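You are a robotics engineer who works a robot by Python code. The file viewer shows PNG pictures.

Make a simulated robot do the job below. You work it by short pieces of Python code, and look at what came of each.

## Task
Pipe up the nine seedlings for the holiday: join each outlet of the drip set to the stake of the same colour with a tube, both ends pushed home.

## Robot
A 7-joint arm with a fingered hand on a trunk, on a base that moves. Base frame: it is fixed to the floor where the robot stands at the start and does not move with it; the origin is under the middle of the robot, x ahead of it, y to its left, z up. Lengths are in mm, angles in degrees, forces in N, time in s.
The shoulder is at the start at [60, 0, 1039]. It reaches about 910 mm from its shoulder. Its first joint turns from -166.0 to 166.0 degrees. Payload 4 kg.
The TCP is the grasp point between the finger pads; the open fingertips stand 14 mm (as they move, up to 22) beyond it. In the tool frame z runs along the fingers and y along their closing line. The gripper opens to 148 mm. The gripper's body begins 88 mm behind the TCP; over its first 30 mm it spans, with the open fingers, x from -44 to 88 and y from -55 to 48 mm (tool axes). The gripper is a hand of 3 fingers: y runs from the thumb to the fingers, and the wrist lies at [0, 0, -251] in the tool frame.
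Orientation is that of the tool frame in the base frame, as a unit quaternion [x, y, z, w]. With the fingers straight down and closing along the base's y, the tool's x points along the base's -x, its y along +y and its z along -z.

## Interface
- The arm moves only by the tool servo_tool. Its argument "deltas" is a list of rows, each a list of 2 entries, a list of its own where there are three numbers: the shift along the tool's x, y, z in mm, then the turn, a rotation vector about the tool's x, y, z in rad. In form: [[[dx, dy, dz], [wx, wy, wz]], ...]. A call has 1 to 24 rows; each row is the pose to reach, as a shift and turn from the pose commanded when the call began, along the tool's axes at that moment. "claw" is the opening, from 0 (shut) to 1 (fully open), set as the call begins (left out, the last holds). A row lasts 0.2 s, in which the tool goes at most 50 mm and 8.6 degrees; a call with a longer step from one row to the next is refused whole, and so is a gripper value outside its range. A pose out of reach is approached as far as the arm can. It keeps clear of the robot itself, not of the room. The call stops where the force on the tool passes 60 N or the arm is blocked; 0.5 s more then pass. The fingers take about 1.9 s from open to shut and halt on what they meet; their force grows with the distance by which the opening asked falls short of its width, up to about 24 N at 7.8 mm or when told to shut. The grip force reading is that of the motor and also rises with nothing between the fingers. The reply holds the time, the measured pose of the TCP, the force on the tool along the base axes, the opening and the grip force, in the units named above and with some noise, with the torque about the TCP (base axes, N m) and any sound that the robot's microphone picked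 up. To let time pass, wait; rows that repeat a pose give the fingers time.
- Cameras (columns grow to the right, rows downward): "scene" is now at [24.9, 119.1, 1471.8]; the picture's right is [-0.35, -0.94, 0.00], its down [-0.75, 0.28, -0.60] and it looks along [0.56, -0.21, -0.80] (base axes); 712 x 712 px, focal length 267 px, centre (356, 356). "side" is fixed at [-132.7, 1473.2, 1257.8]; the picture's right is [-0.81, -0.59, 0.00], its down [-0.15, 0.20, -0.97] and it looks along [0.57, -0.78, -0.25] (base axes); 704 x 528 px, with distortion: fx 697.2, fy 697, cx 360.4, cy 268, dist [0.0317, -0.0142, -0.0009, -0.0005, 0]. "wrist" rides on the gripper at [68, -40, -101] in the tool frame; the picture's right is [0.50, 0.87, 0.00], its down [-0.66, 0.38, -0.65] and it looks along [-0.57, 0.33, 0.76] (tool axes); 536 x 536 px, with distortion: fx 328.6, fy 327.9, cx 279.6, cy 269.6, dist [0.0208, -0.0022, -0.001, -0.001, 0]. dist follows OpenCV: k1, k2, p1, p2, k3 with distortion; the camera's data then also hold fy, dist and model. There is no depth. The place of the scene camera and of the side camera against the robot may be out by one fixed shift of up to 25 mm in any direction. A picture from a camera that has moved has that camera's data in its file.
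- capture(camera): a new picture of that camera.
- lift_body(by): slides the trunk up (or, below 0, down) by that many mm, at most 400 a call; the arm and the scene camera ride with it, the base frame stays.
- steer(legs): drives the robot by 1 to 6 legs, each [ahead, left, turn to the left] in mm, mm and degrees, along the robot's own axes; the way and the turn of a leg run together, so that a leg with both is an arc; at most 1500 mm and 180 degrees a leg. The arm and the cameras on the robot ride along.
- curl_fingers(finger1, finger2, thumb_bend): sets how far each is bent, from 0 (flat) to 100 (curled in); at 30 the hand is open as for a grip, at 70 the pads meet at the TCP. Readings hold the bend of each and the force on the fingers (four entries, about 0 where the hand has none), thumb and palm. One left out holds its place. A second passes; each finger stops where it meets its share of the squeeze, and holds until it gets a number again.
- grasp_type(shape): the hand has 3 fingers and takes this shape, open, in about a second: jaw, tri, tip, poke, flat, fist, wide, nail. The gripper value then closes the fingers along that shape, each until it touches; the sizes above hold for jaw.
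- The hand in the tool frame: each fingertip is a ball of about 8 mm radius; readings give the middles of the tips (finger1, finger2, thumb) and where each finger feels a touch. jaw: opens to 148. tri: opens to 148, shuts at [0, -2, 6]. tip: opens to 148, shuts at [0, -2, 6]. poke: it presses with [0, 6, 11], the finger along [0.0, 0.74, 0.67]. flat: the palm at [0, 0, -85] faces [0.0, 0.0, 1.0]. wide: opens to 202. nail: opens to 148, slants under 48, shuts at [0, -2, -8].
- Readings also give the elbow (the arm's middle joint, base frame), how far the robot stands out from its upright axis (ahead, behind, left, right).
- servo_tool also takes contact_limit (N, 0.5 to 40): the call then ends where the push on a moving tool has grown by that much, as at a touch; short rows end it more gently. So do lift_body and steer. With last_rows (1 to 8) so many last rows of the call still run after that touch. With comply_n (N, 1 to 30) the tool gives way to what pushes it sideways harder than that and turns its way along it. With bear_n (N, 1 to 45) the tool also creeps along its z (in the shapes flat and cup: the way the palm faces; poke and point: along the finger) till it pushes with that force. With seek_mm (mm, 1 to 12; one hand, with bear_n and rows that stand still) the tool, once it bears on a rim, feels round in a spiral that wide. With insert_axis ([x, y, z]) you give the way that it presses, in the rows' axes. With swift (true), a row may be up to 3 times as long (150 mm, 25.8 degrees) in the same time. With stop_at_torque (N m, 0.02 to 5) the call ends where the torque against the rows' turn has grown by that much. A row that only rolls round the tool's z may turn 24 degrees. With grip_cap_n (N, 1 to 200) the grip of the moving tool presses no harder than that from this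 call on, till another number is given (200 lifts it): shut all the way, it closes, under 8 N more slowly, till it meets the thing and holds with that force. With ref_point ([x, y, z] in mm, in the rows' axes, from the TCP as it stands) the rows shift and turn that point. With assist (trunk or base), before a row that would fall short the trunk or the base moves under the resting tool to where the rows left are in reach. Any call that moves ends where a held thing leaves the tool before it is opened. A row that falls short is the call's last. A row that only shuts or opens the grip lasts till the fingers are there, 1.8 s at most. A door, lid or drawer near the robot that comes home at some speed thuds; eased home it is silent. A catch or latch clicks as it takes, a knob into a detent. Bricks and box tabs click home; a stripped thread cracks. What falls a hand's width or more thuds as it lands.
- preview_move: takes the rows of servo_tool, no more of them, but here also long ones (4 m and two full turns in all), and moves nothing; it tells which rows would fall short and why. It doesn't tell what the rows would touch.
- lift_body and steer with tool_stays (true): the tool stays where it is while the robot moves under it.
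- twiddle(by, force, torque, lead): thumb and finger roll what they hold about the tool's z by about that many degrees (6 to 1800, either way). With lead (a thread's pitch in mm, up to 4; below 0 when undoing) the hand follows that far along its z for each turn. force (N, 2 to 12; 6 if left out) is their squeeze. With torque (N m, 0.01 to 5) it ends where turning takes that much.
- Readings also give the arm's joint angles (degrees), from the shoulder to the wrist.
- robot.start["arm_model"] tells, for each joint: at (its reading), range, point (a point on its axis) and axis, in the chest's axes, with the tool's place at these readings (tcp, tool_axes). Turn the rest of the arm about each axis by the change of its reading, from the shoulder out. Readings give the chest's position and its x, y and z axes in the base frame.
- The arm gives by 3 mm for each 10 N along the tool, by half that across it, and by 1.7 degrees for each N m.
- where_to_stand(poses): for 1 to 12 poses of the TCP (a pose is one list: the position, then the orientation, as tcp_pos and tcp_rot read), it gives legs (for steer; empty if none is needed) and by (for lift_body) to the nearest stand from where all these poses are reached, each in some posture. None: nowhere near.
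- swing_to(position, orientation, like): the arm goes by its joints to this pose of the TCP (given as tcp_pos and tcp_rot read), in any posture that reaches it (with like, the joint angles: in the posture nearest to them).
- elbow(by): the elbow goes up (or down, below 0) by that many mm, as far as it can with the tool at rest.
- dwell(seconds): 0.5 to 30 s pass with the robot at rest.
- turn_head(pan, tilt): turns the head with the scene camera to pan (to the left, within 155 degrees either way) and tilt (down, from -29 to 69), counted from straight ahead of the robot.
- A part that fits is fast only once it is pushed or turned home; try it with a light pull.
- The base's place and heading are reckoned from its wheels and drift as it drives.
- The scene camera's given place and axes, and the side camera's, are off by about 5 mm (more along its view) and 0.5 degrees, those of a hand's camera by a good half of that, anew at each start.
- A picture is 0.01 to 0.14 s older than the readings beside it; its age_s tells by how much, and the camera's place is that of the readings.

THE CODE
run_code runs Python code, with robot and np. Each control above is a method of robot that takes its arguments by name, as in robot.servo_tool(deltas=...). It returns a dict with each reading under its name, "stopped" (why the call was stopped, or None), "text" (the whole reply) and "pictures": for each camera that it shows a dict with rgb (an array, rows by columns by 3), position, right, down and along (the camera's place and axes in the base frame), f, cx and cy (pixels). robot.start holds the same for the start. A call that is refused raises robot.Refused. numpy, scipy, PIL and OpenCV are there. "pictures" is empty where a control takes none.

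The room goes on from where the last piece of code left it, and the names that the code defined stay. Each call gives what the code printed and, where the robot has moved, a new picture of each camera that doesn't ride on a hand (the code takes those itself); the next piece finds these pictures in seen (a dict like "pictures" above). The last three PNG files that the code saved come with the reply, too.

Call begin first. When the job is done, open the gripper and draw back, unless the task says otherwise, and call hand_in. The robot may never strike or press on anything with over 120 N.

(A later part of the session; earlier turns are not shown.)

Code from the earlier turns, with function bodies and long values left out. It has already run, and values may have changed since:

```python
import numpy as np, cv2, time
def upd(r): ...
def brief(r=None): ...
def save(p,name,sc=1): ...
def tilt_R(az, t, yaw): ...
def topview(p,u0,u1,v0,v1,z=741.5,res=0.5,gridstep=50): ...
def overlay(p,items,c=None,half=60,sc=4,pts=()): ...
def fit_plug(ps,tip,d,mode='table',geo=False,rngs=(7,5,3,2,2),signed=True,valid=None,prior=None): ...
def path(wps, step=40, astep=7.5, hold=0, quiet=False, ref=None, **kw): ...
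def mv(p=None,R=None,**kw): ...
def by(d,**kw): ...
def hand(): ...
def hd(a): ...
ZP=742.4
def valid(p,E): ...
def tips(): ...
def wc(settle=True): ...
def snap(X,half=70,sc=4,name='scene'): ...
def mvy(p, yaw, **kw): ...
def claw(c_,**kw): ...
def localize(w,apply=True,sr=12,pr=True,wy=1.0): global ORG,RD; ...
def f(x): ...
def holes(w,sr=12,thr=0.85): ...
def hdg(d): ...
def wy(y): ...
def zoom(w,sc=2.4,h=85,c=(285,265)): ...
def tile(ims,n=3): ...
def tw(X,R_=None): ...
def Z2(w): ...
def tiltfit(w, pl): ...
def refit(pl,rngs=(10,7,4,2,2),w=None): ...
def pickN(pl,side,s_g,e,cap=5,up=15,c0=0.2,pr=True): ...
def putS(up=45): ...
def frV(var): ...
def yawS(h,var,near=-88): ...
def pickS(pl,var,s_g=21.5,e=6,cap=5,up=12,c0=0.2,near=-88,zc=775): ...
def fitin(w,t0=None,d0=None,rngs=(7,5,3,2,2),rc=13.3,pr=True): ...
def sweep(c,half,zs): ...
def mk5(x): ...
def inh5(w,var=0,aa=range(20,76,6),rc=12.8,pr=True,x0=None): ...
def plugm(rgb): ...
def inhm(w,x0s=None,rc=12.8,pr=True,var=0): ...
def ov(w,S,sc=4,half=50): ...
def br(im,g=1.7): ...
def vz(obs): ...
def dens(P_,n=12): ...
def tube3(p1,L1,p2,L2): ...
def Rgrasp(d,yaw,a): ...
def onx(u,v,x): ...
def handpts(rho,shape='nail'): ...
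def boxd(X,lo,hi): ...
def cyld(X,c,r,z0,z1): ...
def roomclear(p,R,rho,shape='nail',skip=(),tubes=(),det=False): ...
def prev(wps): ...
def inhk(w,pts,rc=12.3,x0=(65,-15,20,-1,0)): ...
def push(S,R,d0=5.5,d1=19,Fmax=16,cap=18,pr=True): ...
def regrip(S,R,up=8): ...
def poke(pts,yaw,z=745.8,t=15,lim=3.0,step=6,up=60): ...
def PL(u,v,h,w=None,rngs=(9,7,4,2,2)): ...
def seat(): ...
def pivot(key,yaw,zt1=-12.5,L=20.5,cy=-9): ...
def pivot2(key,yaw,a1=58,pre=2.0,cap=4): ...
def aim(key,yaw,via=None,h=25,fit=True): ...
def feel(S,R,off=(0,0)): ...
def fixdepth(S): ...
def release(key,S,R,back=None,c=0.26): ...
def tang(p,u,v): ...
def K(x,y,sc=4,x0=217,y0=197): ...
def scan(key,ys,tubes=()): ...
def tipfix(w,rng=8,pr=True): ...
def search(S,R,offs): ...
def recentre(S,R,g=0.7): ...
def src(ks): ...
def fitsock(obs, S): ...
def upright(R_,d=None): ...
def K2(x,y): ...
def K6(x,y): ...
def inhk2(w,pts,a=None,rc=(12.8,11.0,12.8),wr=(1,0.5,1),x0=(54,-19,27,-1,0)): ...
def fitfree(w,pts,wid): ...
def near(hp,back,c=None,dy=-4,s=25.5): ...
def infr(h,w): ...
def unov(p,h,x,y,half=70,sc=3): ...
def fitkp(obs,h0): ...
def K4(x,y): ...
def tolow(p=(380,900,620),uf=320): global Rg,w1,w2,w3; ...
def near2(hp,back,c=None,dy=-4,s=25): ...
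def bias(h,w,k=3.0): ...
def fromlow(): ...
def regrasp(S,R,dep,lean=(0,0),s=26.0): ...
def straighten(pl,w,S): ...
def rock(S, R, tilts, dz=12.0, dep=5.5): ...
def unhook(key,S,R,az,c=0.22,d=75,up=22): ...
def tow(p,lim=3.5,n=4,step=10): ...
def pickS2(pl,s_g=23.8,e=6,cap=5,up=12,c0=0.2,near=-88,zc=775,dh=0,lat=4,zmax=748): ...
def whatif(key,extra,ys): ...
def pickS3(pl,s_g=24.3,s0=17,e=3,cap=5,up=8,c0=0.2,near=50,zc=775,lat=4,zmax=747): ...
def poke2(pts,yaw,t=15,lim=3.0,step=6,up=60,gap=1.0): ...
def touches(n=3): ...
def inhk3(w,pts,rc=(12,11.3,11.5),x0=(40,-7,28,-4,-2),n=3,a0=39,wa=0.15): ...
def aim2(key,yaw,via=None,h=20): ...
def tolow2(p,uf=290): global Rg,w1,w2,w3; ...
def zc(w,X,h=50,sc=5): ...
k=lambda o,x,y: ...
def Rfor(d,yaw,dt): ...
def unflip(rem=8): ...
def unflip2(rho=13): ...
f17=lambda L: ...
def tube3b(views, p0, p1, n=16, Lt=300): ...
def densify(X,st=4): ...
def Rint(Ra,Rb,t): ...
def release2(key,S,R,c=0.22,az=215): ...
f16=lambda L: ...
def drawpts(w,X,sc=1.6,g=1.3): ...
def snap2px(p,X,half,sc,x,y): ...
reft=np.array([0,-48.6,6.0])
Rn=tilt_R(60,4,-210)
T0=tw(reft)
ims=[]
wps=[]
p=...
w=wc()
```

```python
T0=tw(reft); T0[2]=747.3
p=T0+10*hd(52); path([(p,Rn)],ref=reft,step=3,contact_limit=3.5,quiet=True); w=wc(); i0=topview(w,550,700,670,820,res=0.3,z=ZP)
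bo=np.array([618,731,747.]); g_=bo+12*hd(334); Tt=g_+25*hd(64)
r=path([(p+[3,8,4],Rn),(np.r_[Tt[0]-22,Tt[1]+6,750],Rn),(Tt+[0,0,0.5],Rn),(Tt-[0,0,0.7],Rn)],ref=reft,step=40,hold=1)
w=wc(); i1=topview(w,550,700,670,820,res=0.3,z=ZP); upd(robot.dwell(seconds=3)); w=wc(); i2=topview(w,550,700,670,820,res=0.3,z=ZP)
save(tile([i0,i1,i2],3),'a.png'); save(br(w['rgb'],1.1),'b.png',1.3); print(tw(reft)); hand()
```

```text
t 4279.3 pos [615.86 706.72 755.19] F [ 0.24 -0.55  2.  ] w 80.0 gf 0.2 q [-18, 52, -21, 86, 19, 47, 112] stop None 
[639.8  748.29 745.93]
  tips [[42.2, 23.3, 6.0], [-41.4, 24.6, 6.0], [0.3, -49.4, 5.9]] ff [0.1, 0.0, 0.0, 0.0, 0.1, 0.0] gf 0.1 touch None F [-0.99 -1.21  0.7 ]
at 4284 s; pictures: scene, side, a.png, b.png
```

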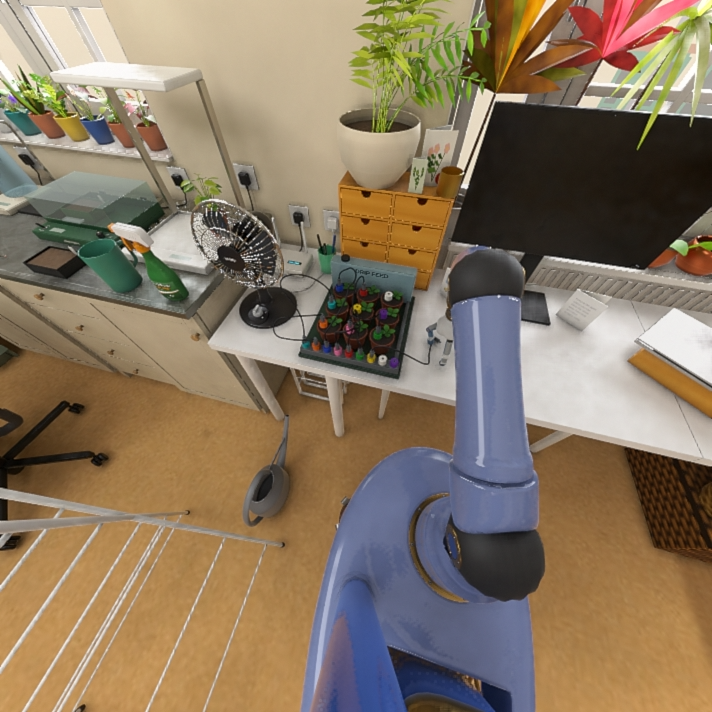

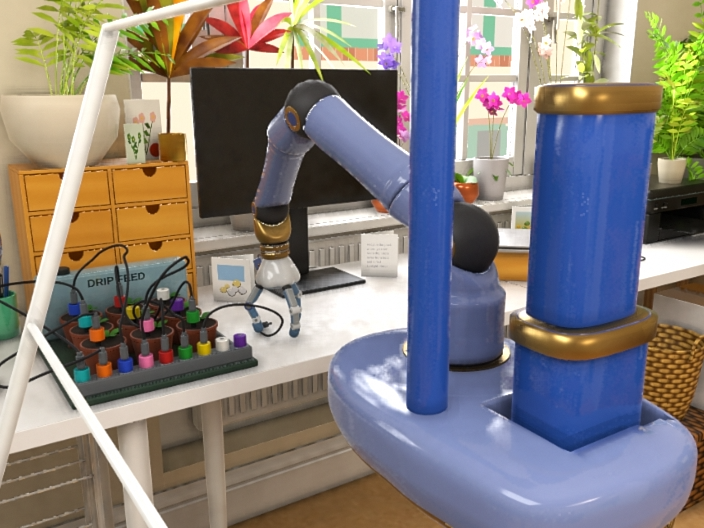

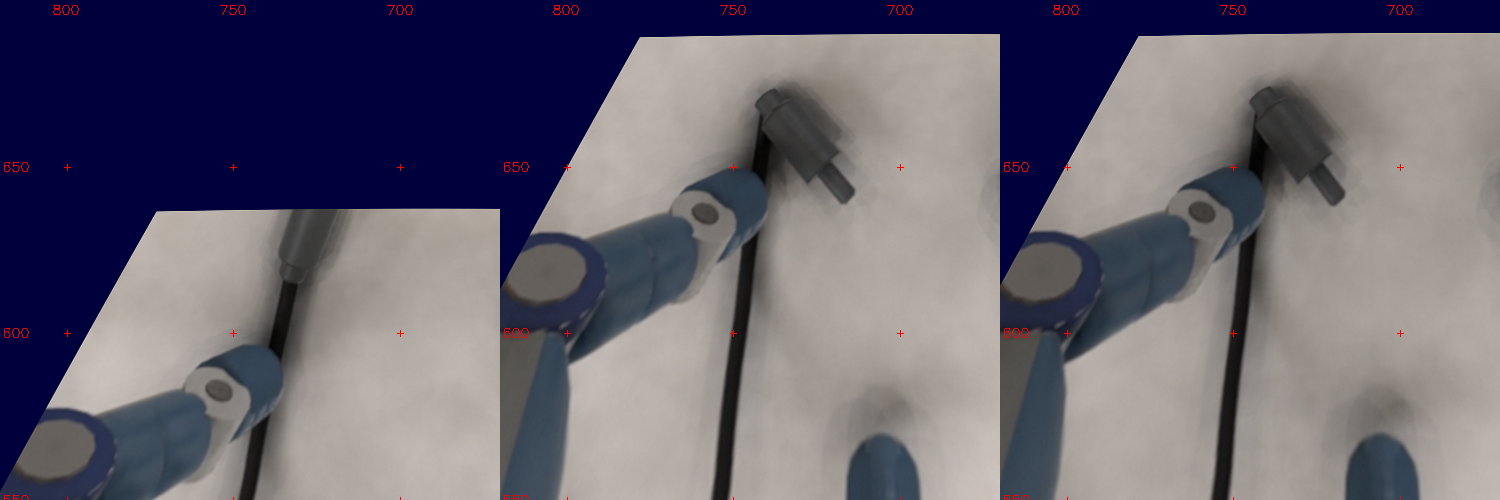

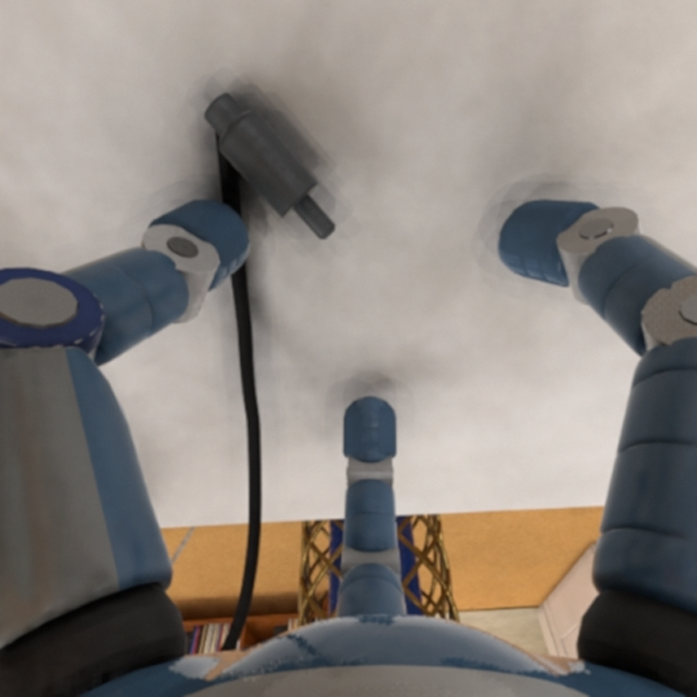

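```python
T0=tw(reft); T0[2]=747.0; ims=[]
p=T0+62*hd(218); path([(p,Rn)],ref=reft,step=4,contact_limit=3.5,quiet=True); w=wc(); ims.append(topview(w,550,700,650,800,res=0.3,z=ZP))
wps=[]
for az in (320,340,0,20): p=p+10*hd(az); wps.append((p,Rn))
path(wps,ref=reft,step=3,contact_limit=3.5,quiet=True); w=wc(); ims.append(topview(w,550,700,650,800,res=0.3,z=ZP))
save(tile(ims,2),'a.png'); print(tw(reft))
```

```text
[627.32 702.45 747.65]
at 4294 s; pictures: scene, side, a.png
```

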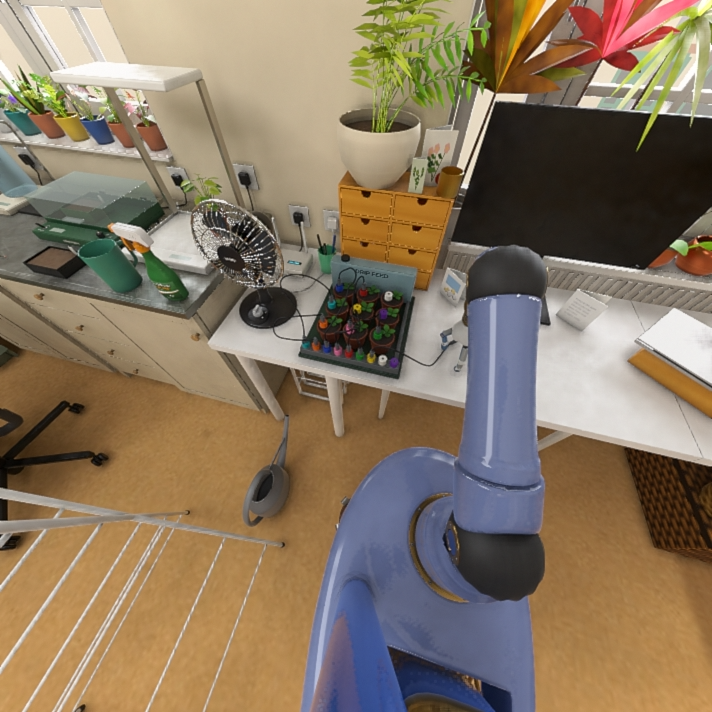

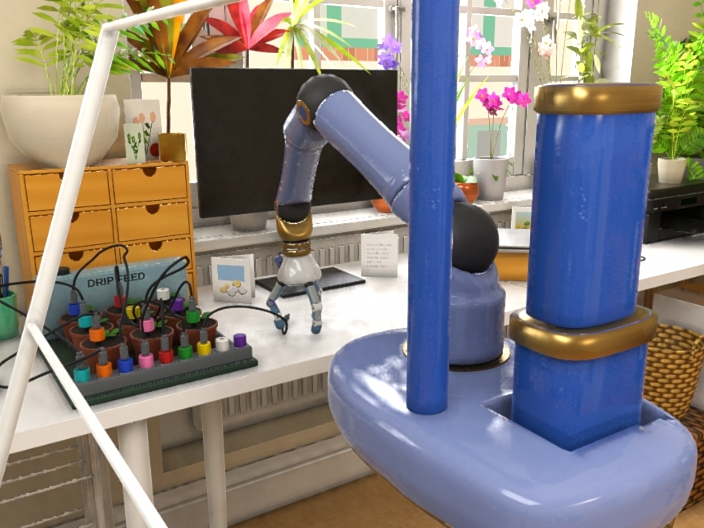

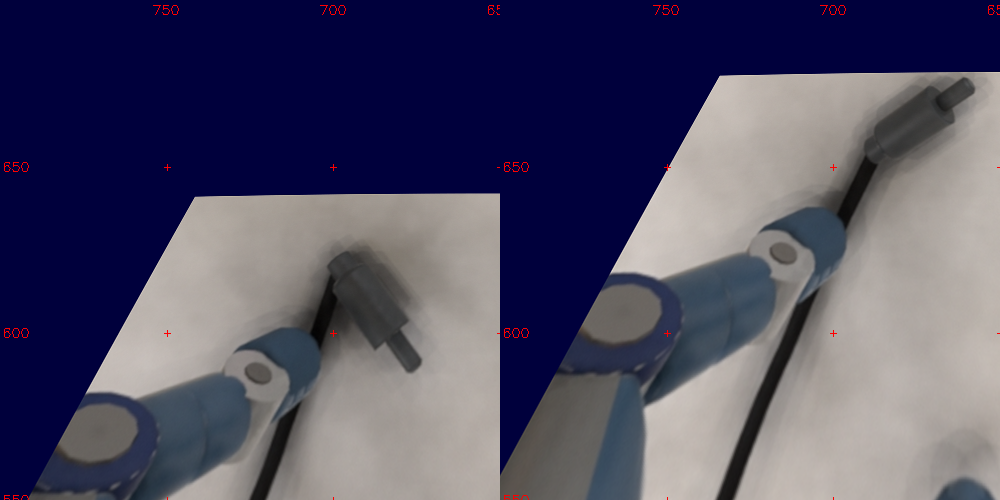

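```python
T0=tw(reft); T0[2]=747.0; ims=[]
p=T0+30*hd(127); path([(p,Rn)],ref=reft,step=3,contact_limit=3.5,quiet=True); w=wc(); ims.append(topview(w,550,700,650,800,res=0.3,z=ZP))
p=p+10*hd(48); path([(p,Rn)],ref=reft,step=2.5,contact_limit=3.5,quiet=True); w=wc(); ims.append(topview(w,550,700,650,800,res=0.3,z=ZP))
p=p+25*hd(150); path([(p,Rn)],ref=reft,step=3,contact_limit=3.5,quiet=True); w=wc(); ims.append(topview(w,550,700,650,800,res=0.3,z=ZP))
save(tile(ims,3),'a.png'); print(tw(reft)); save(snap([560,740,790],67,6,'side'),'b.png')
```

```text
[596.1  746.33 748.23]
at 4306 s; pictures: scene, side, a.png, b.png
```

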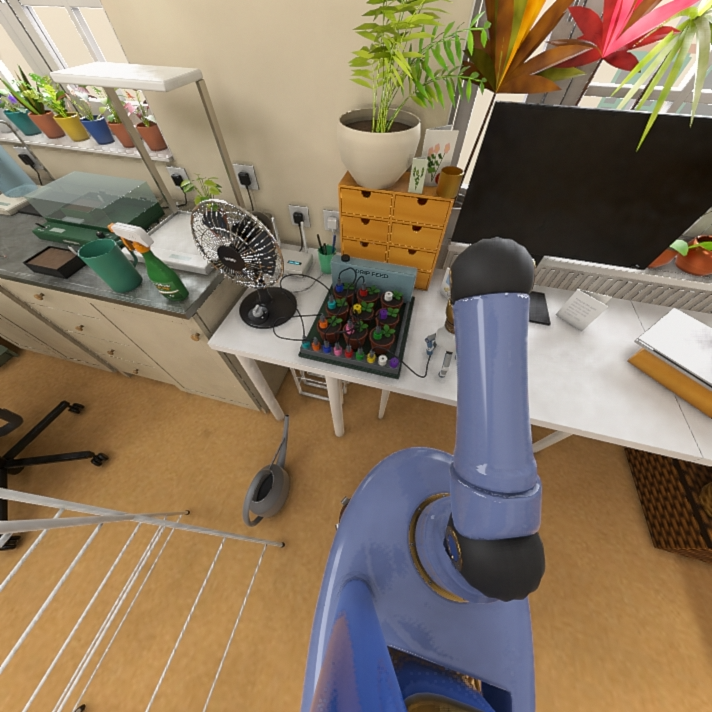

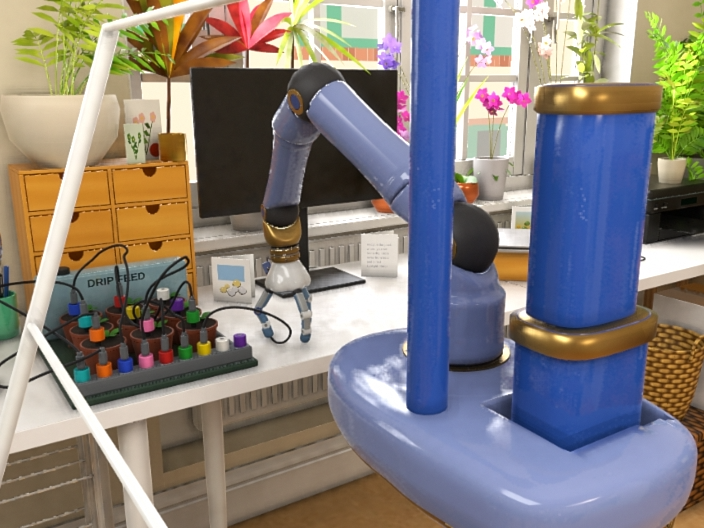

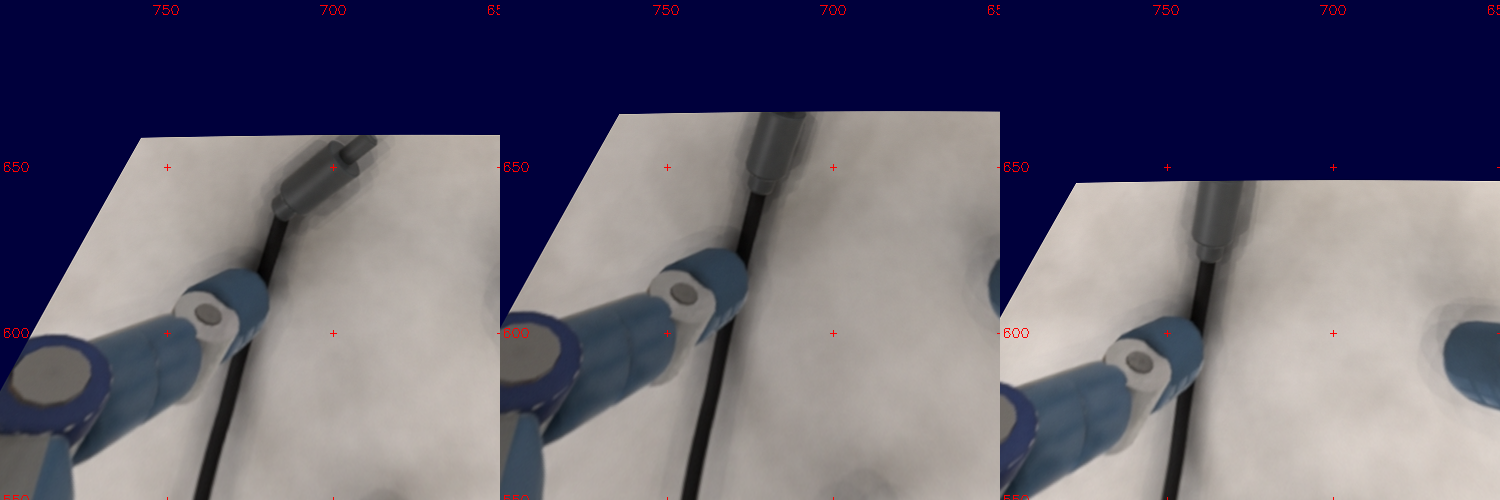

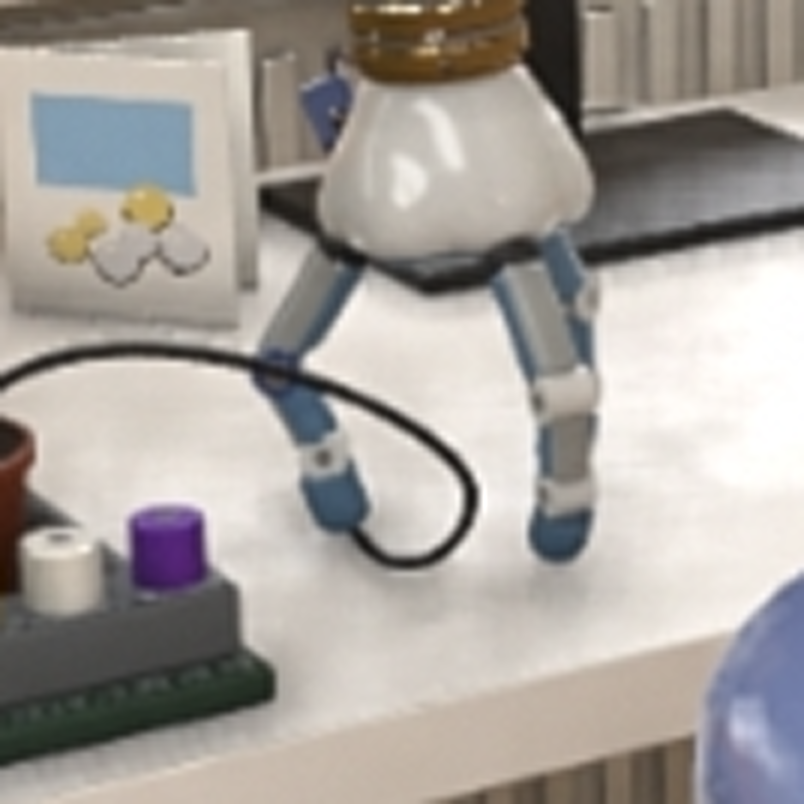

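```python
r=path([([597,760,763],Rn),([615,770,765],Rn),([635,765,752],Rn),([636,763,746.5],Rn)],ref=reft,step=45,hold=1)
w=wc(); i1=topview(w,550,700,670,820,res=0.3,z=ZP); upd(robot.dwell(seconds=3)); w=wc(); i2=topview(w,550,700,670,820,res=0.3,z=ZP)
save(tile([i1,i2],2),'a.png'); save(br(w['rgb'],1.1),'b.png',1.3); print(tw(reft)); hand()
```

```text
t 4307.1 pos [612.59 721.68 755.39] F [-0.09 -0.04  0.3 ] w 80.6 gf 0.0 q [-20, 53, -22, 86, 19, 48, 113] stop None 
[636.42 763.22 746.23]
  tips [[42.2, 23.3, 6.0], [-41.4, 24.6, 6.0], [0.6, -48.4, 6.2]] ff [0.0, 0.0, 0.0, 0.0, 0.1, 0.0] gf 0.1 touch None F [-0.76 -0.01  0.6 ]
at 4312 s; pictures: scene, side, a.png, b.png
```

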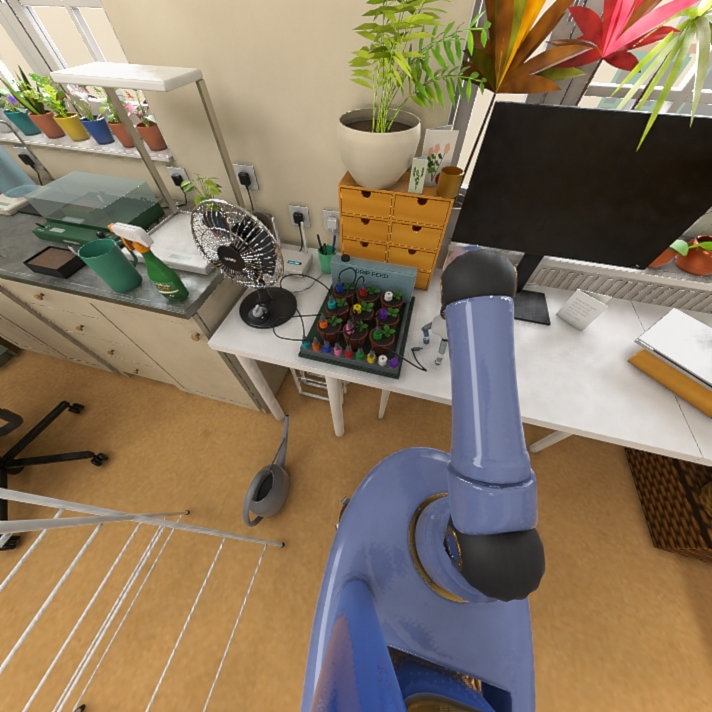

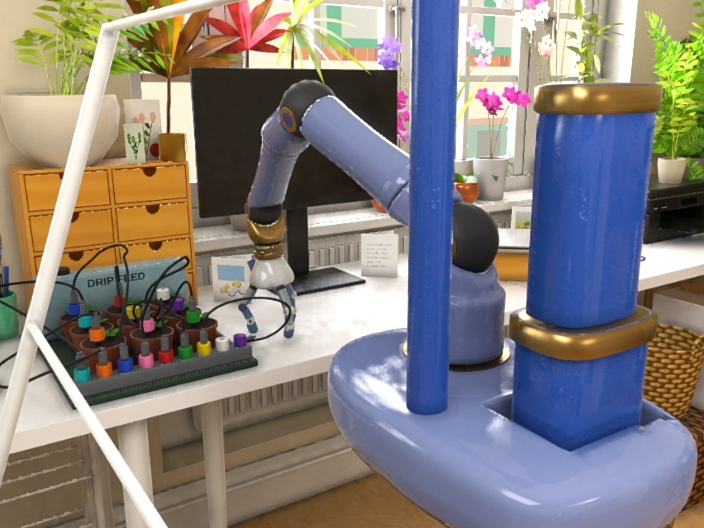

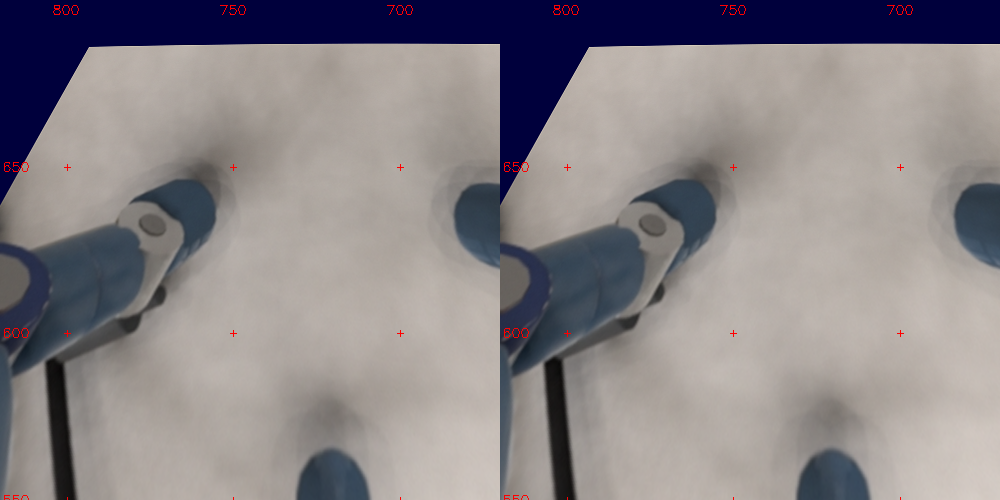

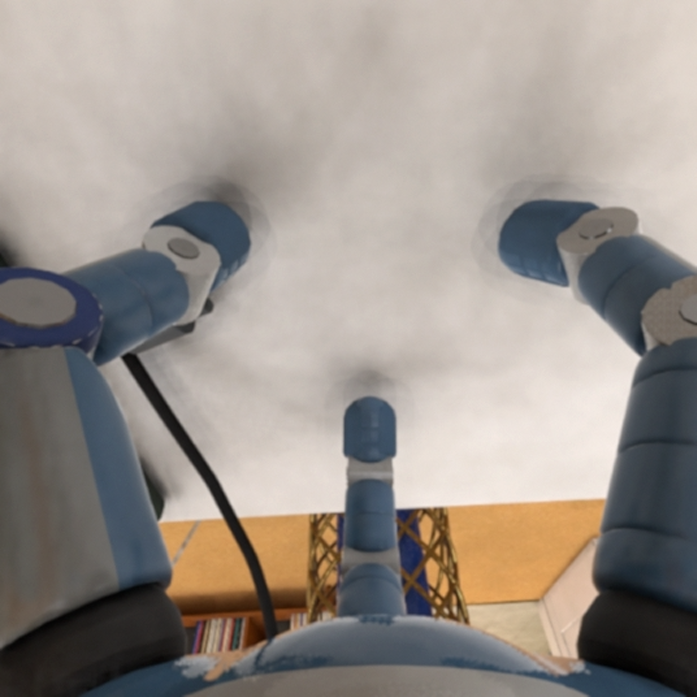

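```python
by([10,-5,35],step=8,quiet=True)
mvy([612,770,800],-242,quiet=True,claw=0.35); w=wc()
pl=fit_plug([w],np.array([612,771,ZP]),hd(298),valid=valid,rngs=(9,7,4,2,2)); print(pl[0],hdg(pl[1]),pl[3])
save(tile([overlay(w,[pl[:2]],half=100,sc=3),topview(w,530,660,720,850,res=0.22,z=ZP)],2),'a.png'); brief()
h=hdg(pl[1]); ref=np.array([0,-4,-8.])
for e in (6,10,14):
  for dh in (-10,0,10):
    R_=tilt_R(h+dh,e,h+dh+180); g=pl[0]-24*pl[1]; g[2]=744+19*np.sin(np.radians(e))
    print(e,dh,roomclear(g-R_@ref,R_,22))
```

```text
[613.77 771.56 742.4 ] -66.09202144988825 (0.01, [90])
t 4315.2 pos [610.55 770.7  801.39] F [-0.27 -0.12  0.8 ] w 50.7 gf 0.0 q [-29, 48, -29, 88, 27, 51, 143] stop None 
6 -10 (-1.7, 'tray', 17)
6 0 (-1.0, 'slab', 0)
6 10 (-1.0, 'slab', 0)
10 -10 (-1.0, 'slab', 0)
10 0 (-1.0, 'slab', 0)
10 10 (-1.0, 'slab', 0)
14 -10 (-1.0, 'slab', 0)
14 0 (-1.0, 'slab', 0)
14 10 (-1.0, 'slab', 0)
at 4315 s; pictures: scene, side, a.png
```

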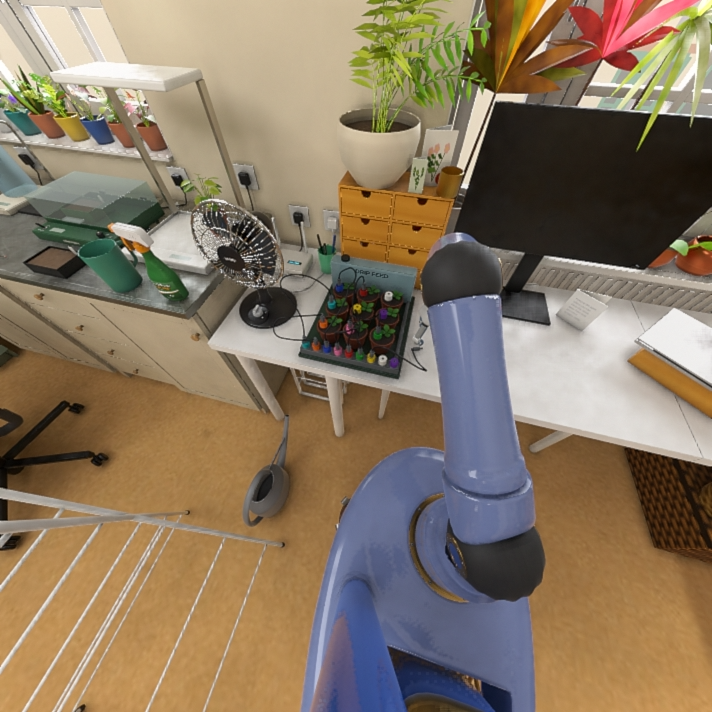

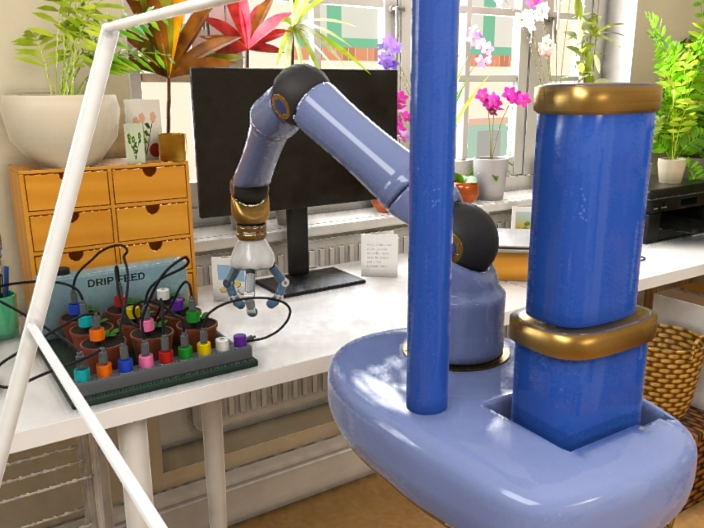

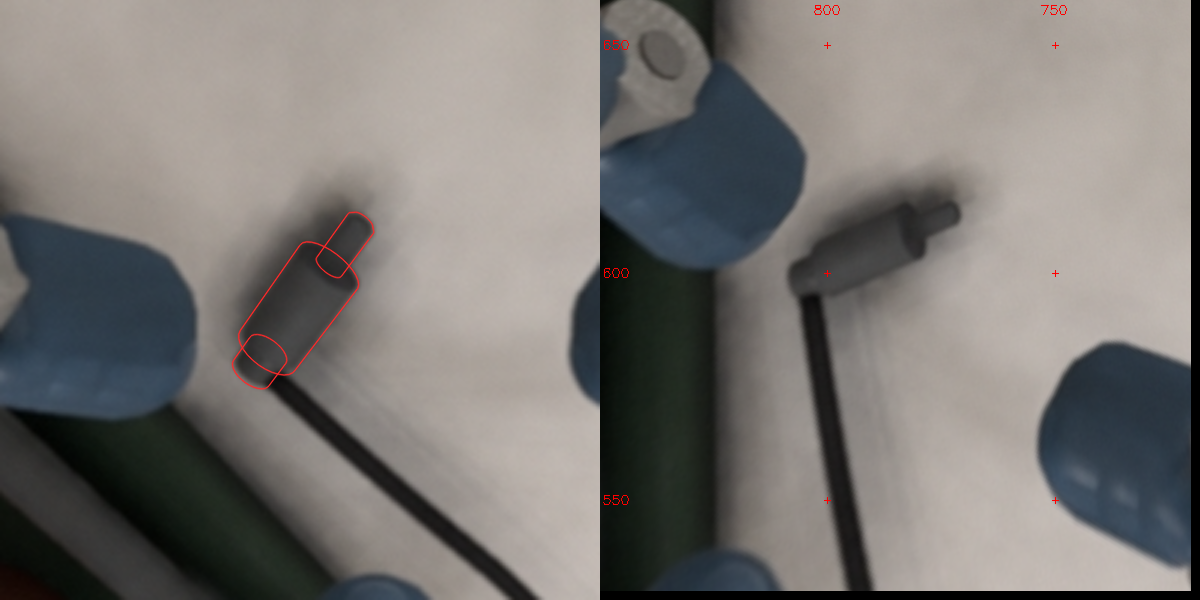

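```python
by([10,-40,120],step=20,quiet=True)
mvy([630,740,920],54,quiet=True)
mvy([615,770,810],54,quiet=True,claw=0.3); w=wc(); localize(w); w=wc()
pl=fit_plug([w],pl[0],pl[1],valid=valid,rngs=(9,7,4,2,2)); print(pl[0],hdg(pl[1]),pl[3])
save(tile([overlay(w,[pl[:2]],half=100,sc=3),topview(w,530,660,720,850,res=0.22,z=ZP)],2),'a.png'); brief()
h=hdg(pl[1]); ex,es=frV(1); ref=4*es+[0,0,-8.]
for e in (8,12,16,20):
  for sg in (21,24):
    R_=tilt_R(h,e,h+120); g=pl[0]-sg*pl[1]; g[2]=746+19*np.sin(np.radians(e))
    print(e,sg,roomclear(g-R_@ref,R_,21))
```

```text
no holes
[611.81 771.07 742.4 ] -66.20475651455843 (0.16, [82])
t 4327.8 pos [617.66 767.52 811.29] F [ 0.43 -0.47  0.9 ] w 43.4 gf 0.0 q [9, 48, 28, 86, -25, 53, -117] stop None 
8 21 (-5.5, 'pipe', 19)
8 24 (-7.5, 'pipe', 19)
12 21 (-1.7, 'pipe', 18)
12 24 (-4.5, 'pipe', 18)
16 21 (-0.1, 'pipe', 18)
16 24 (-2.7, 'pipe', 18)
20 21 (-0.2, 'slab', 30)
20 24 (-0.2, 'slab', 30)
at 4328 s; pictures: scene, side, a.png
```

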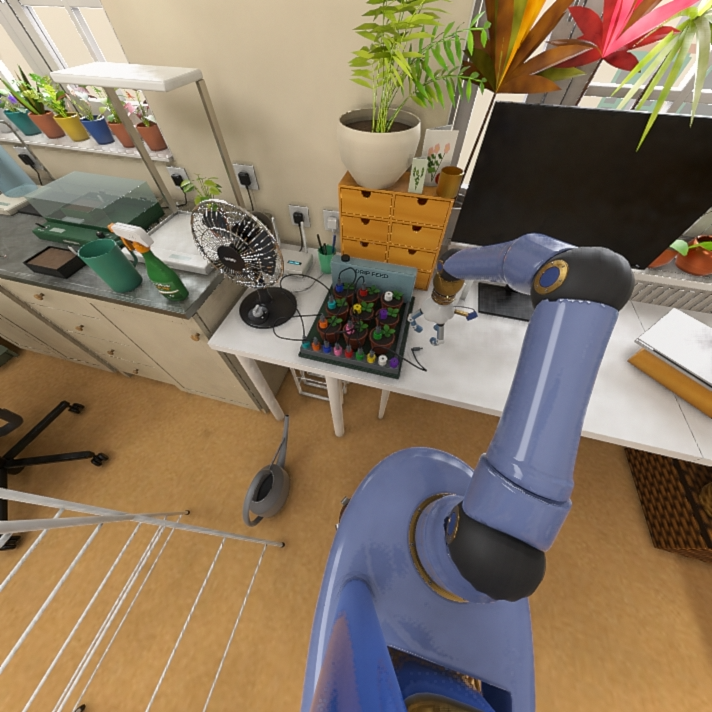

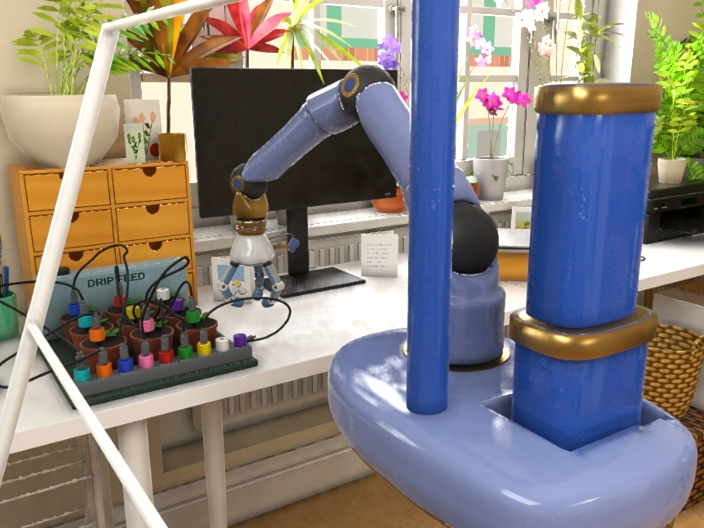

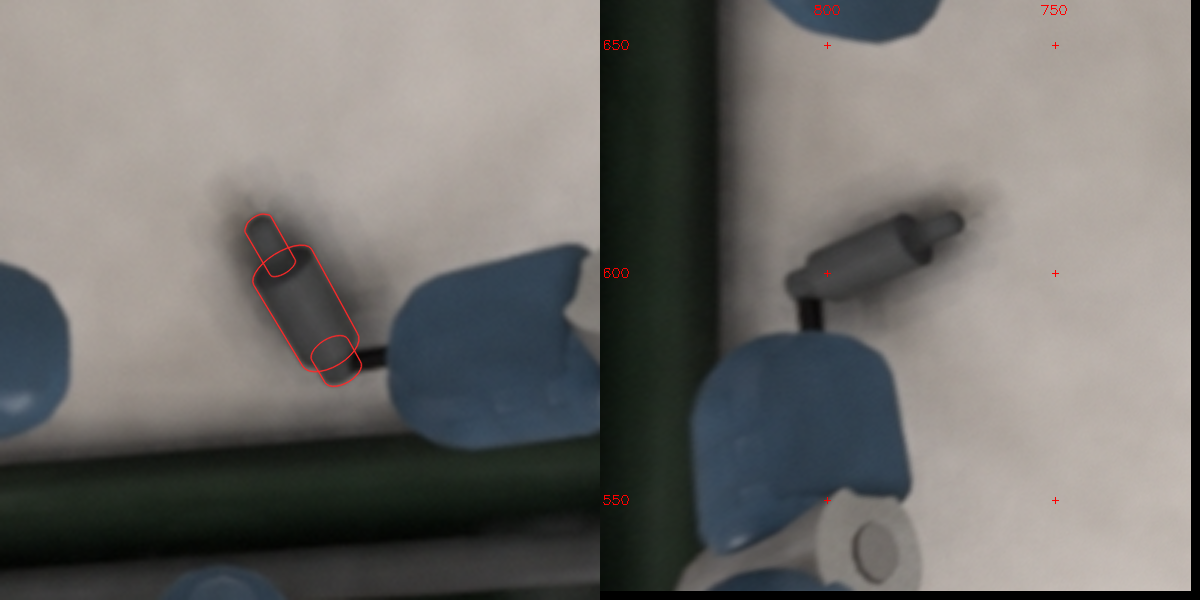

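```python
claw(0.55); T_=tips(); reff=np.array([-42,24.6,6.0]); Rn=tilt_R(84,3,54); print(T_[1])
b0=pl[0]-(38.6+9.3)*pl[1]; b0[2]=746; print(b0, roomclear(b0-Rn@reff,Rn,48,shape='jaw'))
mv(b0+[0,0,40],Rn,ref=reff,step=12,quiet=True); mv(b0+[0,0.5,14],Rn,ref=reff,step=6,quiet=True); w=wc(); i0=br(zoom(w,2.2,120,(285,300)),1.2)
r=path([(b0,Rn)],ref=reff,step=1.5,contact_limit=2.5); w=wc(); i1=br(zoom(w,2.2,120,(285,300)),1.2); ims=[i0,i1]; hand()
if tw(reff)[2]<749:
    r=path([(b0+17*pl[1],Rn)],ref=reff,step=2,contact_limit=3,quiet=True); w=wc(); ims.append(br(zoom(w,2.2,120,(285,300)),1.2))
save(tile(ims,3),'a.png'); save(topview(w,530,660,720,850,res=0.22,z=ZP),'b.png')
```

```text
[-42.   23.9   5.6]
[592.48 814.9  746.  ] (0.2, 'tray', 15)
t 4334.7 pos [587.29 769.09 754.09] F [-0.53 -0.78  1.2 ] w 81.3 gf 0.0 q [5, 50, 24, 93, -30, 45, -110] stop None 
  tips [[41.8, 25.3, 6.1], [-42.0, 23.9, 5.6], [-0.3, -49.4, 6.2]] ff [0.0, 0.8, 0.1, 0.1, 0.1, 0.0] gf 0.0 touch [None, [-51.4, 29.5, 3.6], None] F [ 0.41 -0.91  1.1 ]
at 4338 s; pictures: scene, side, a.png, b.png
```

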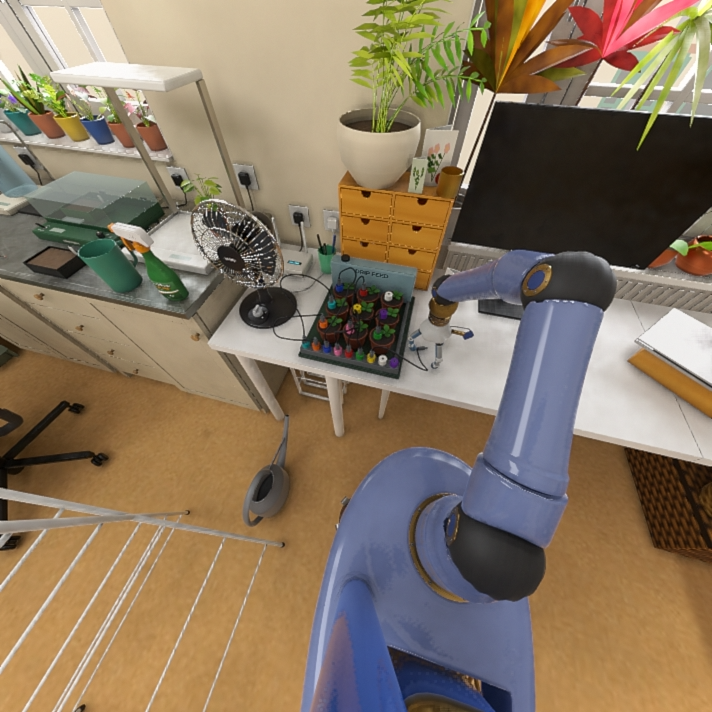

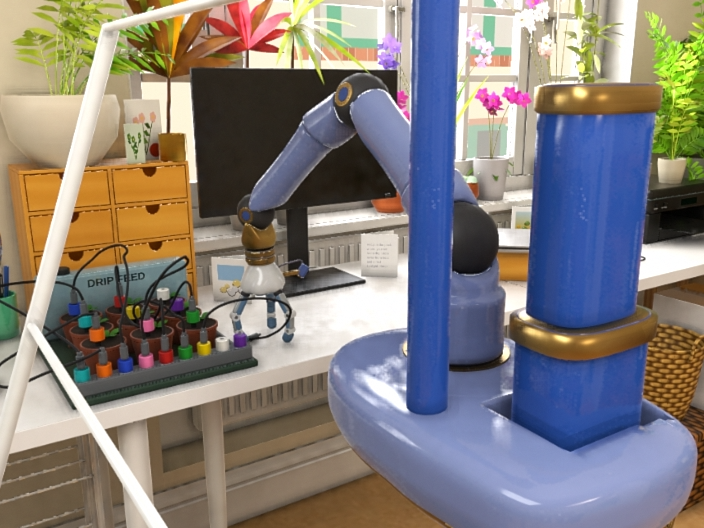

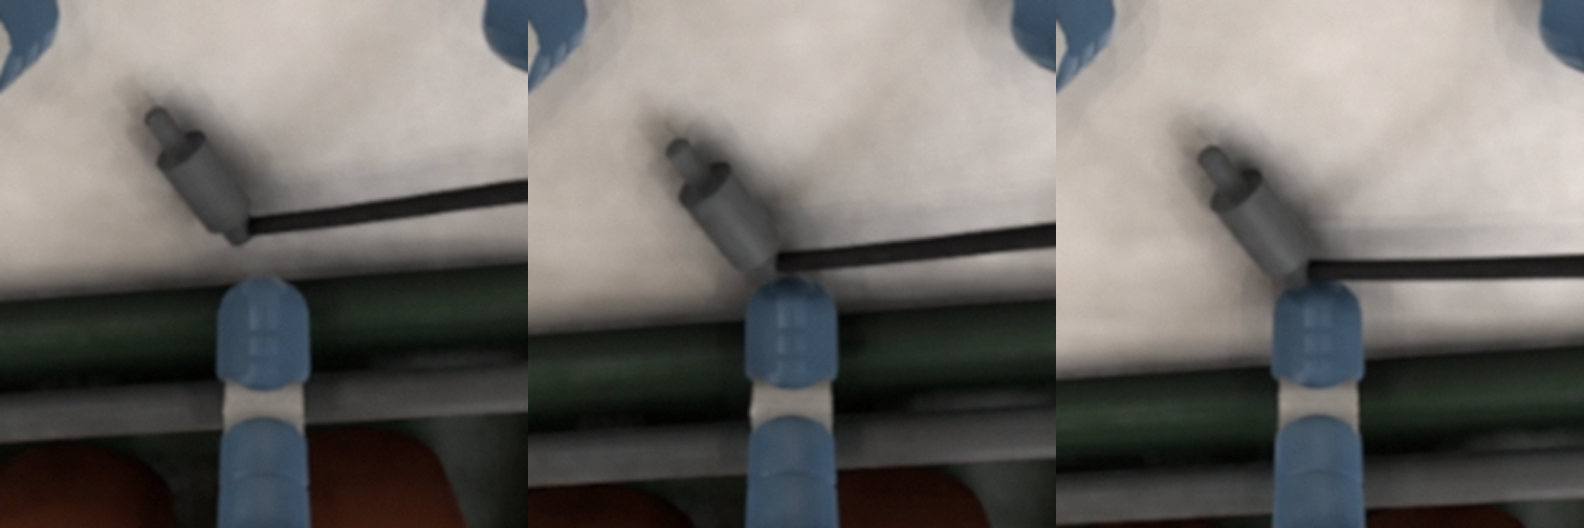

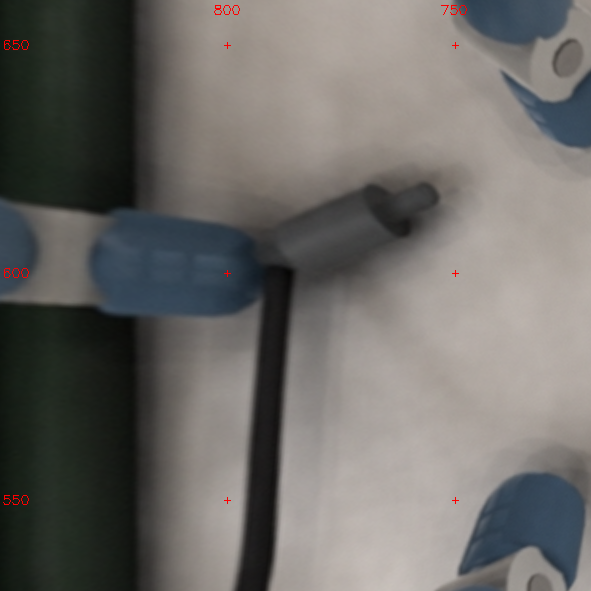

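```python
b1=tw(reff); b1[2]=746
r=path([(b1+25*hd(291),Rn)],ref=reff,step=2,contact_limit=3,quiet=True); w=wc(); i0=topview(w,560,670,710,830,res=0.22,z=ZP)
r=path([(b1+12*hd(291),Rn)],ref=reff,step=2,quiet=True); w=wc(); i1=topview(w,560,670,710,830,res=0.22,z=ZP)
upd(robot.dwell(seconds=4)); w=wc(); i2=topview(w,560,670,710,830,res=0.22,z=ZP)
save(tile([i0,i1,i2],3),'a.png')
```

```text
at 4349 s; pictures: scene, side, a.png
```

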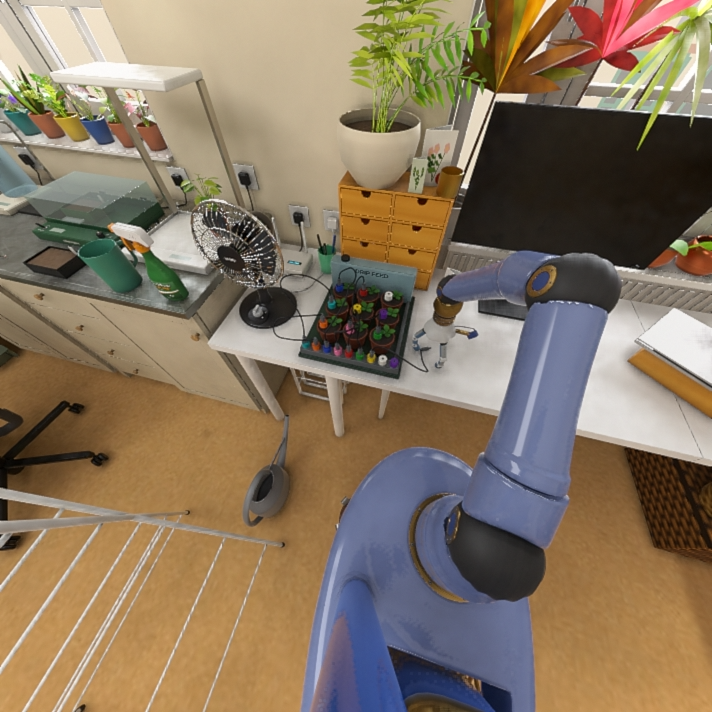

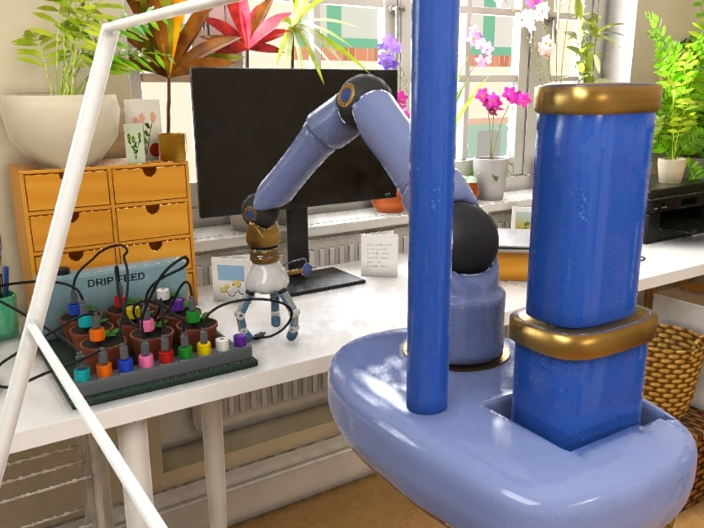

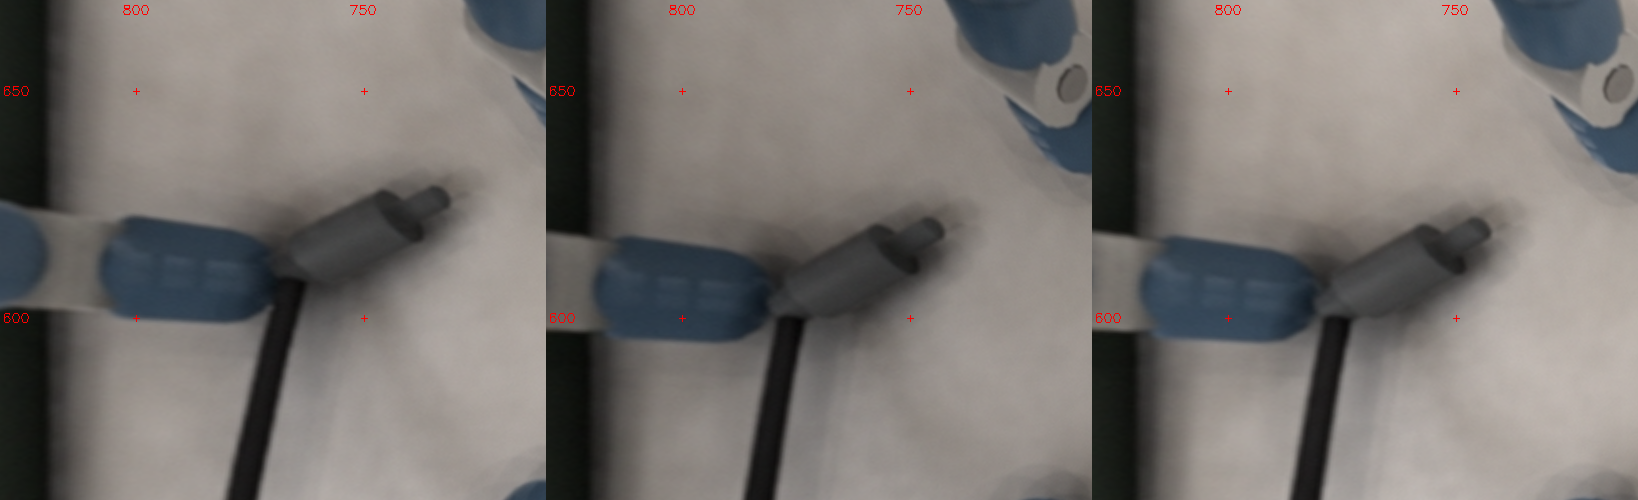

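```python
ims=[]
for d in (5,-2,-9):
    r=path([(b1+d*hd(291),Rn)],ref=reff,step=1.0,quiet=True); upd(robot.dwell(seconds=1)); w=wc(); ims.append(topview(w,560,670,710,830,res=0.22,z=ZP))
save(tile(ims,3),'a.png'); print(tw(reff))
```

```text
[597.06 809.45 746.46]
at 4359 s; pictures: scene, side, a.png
```

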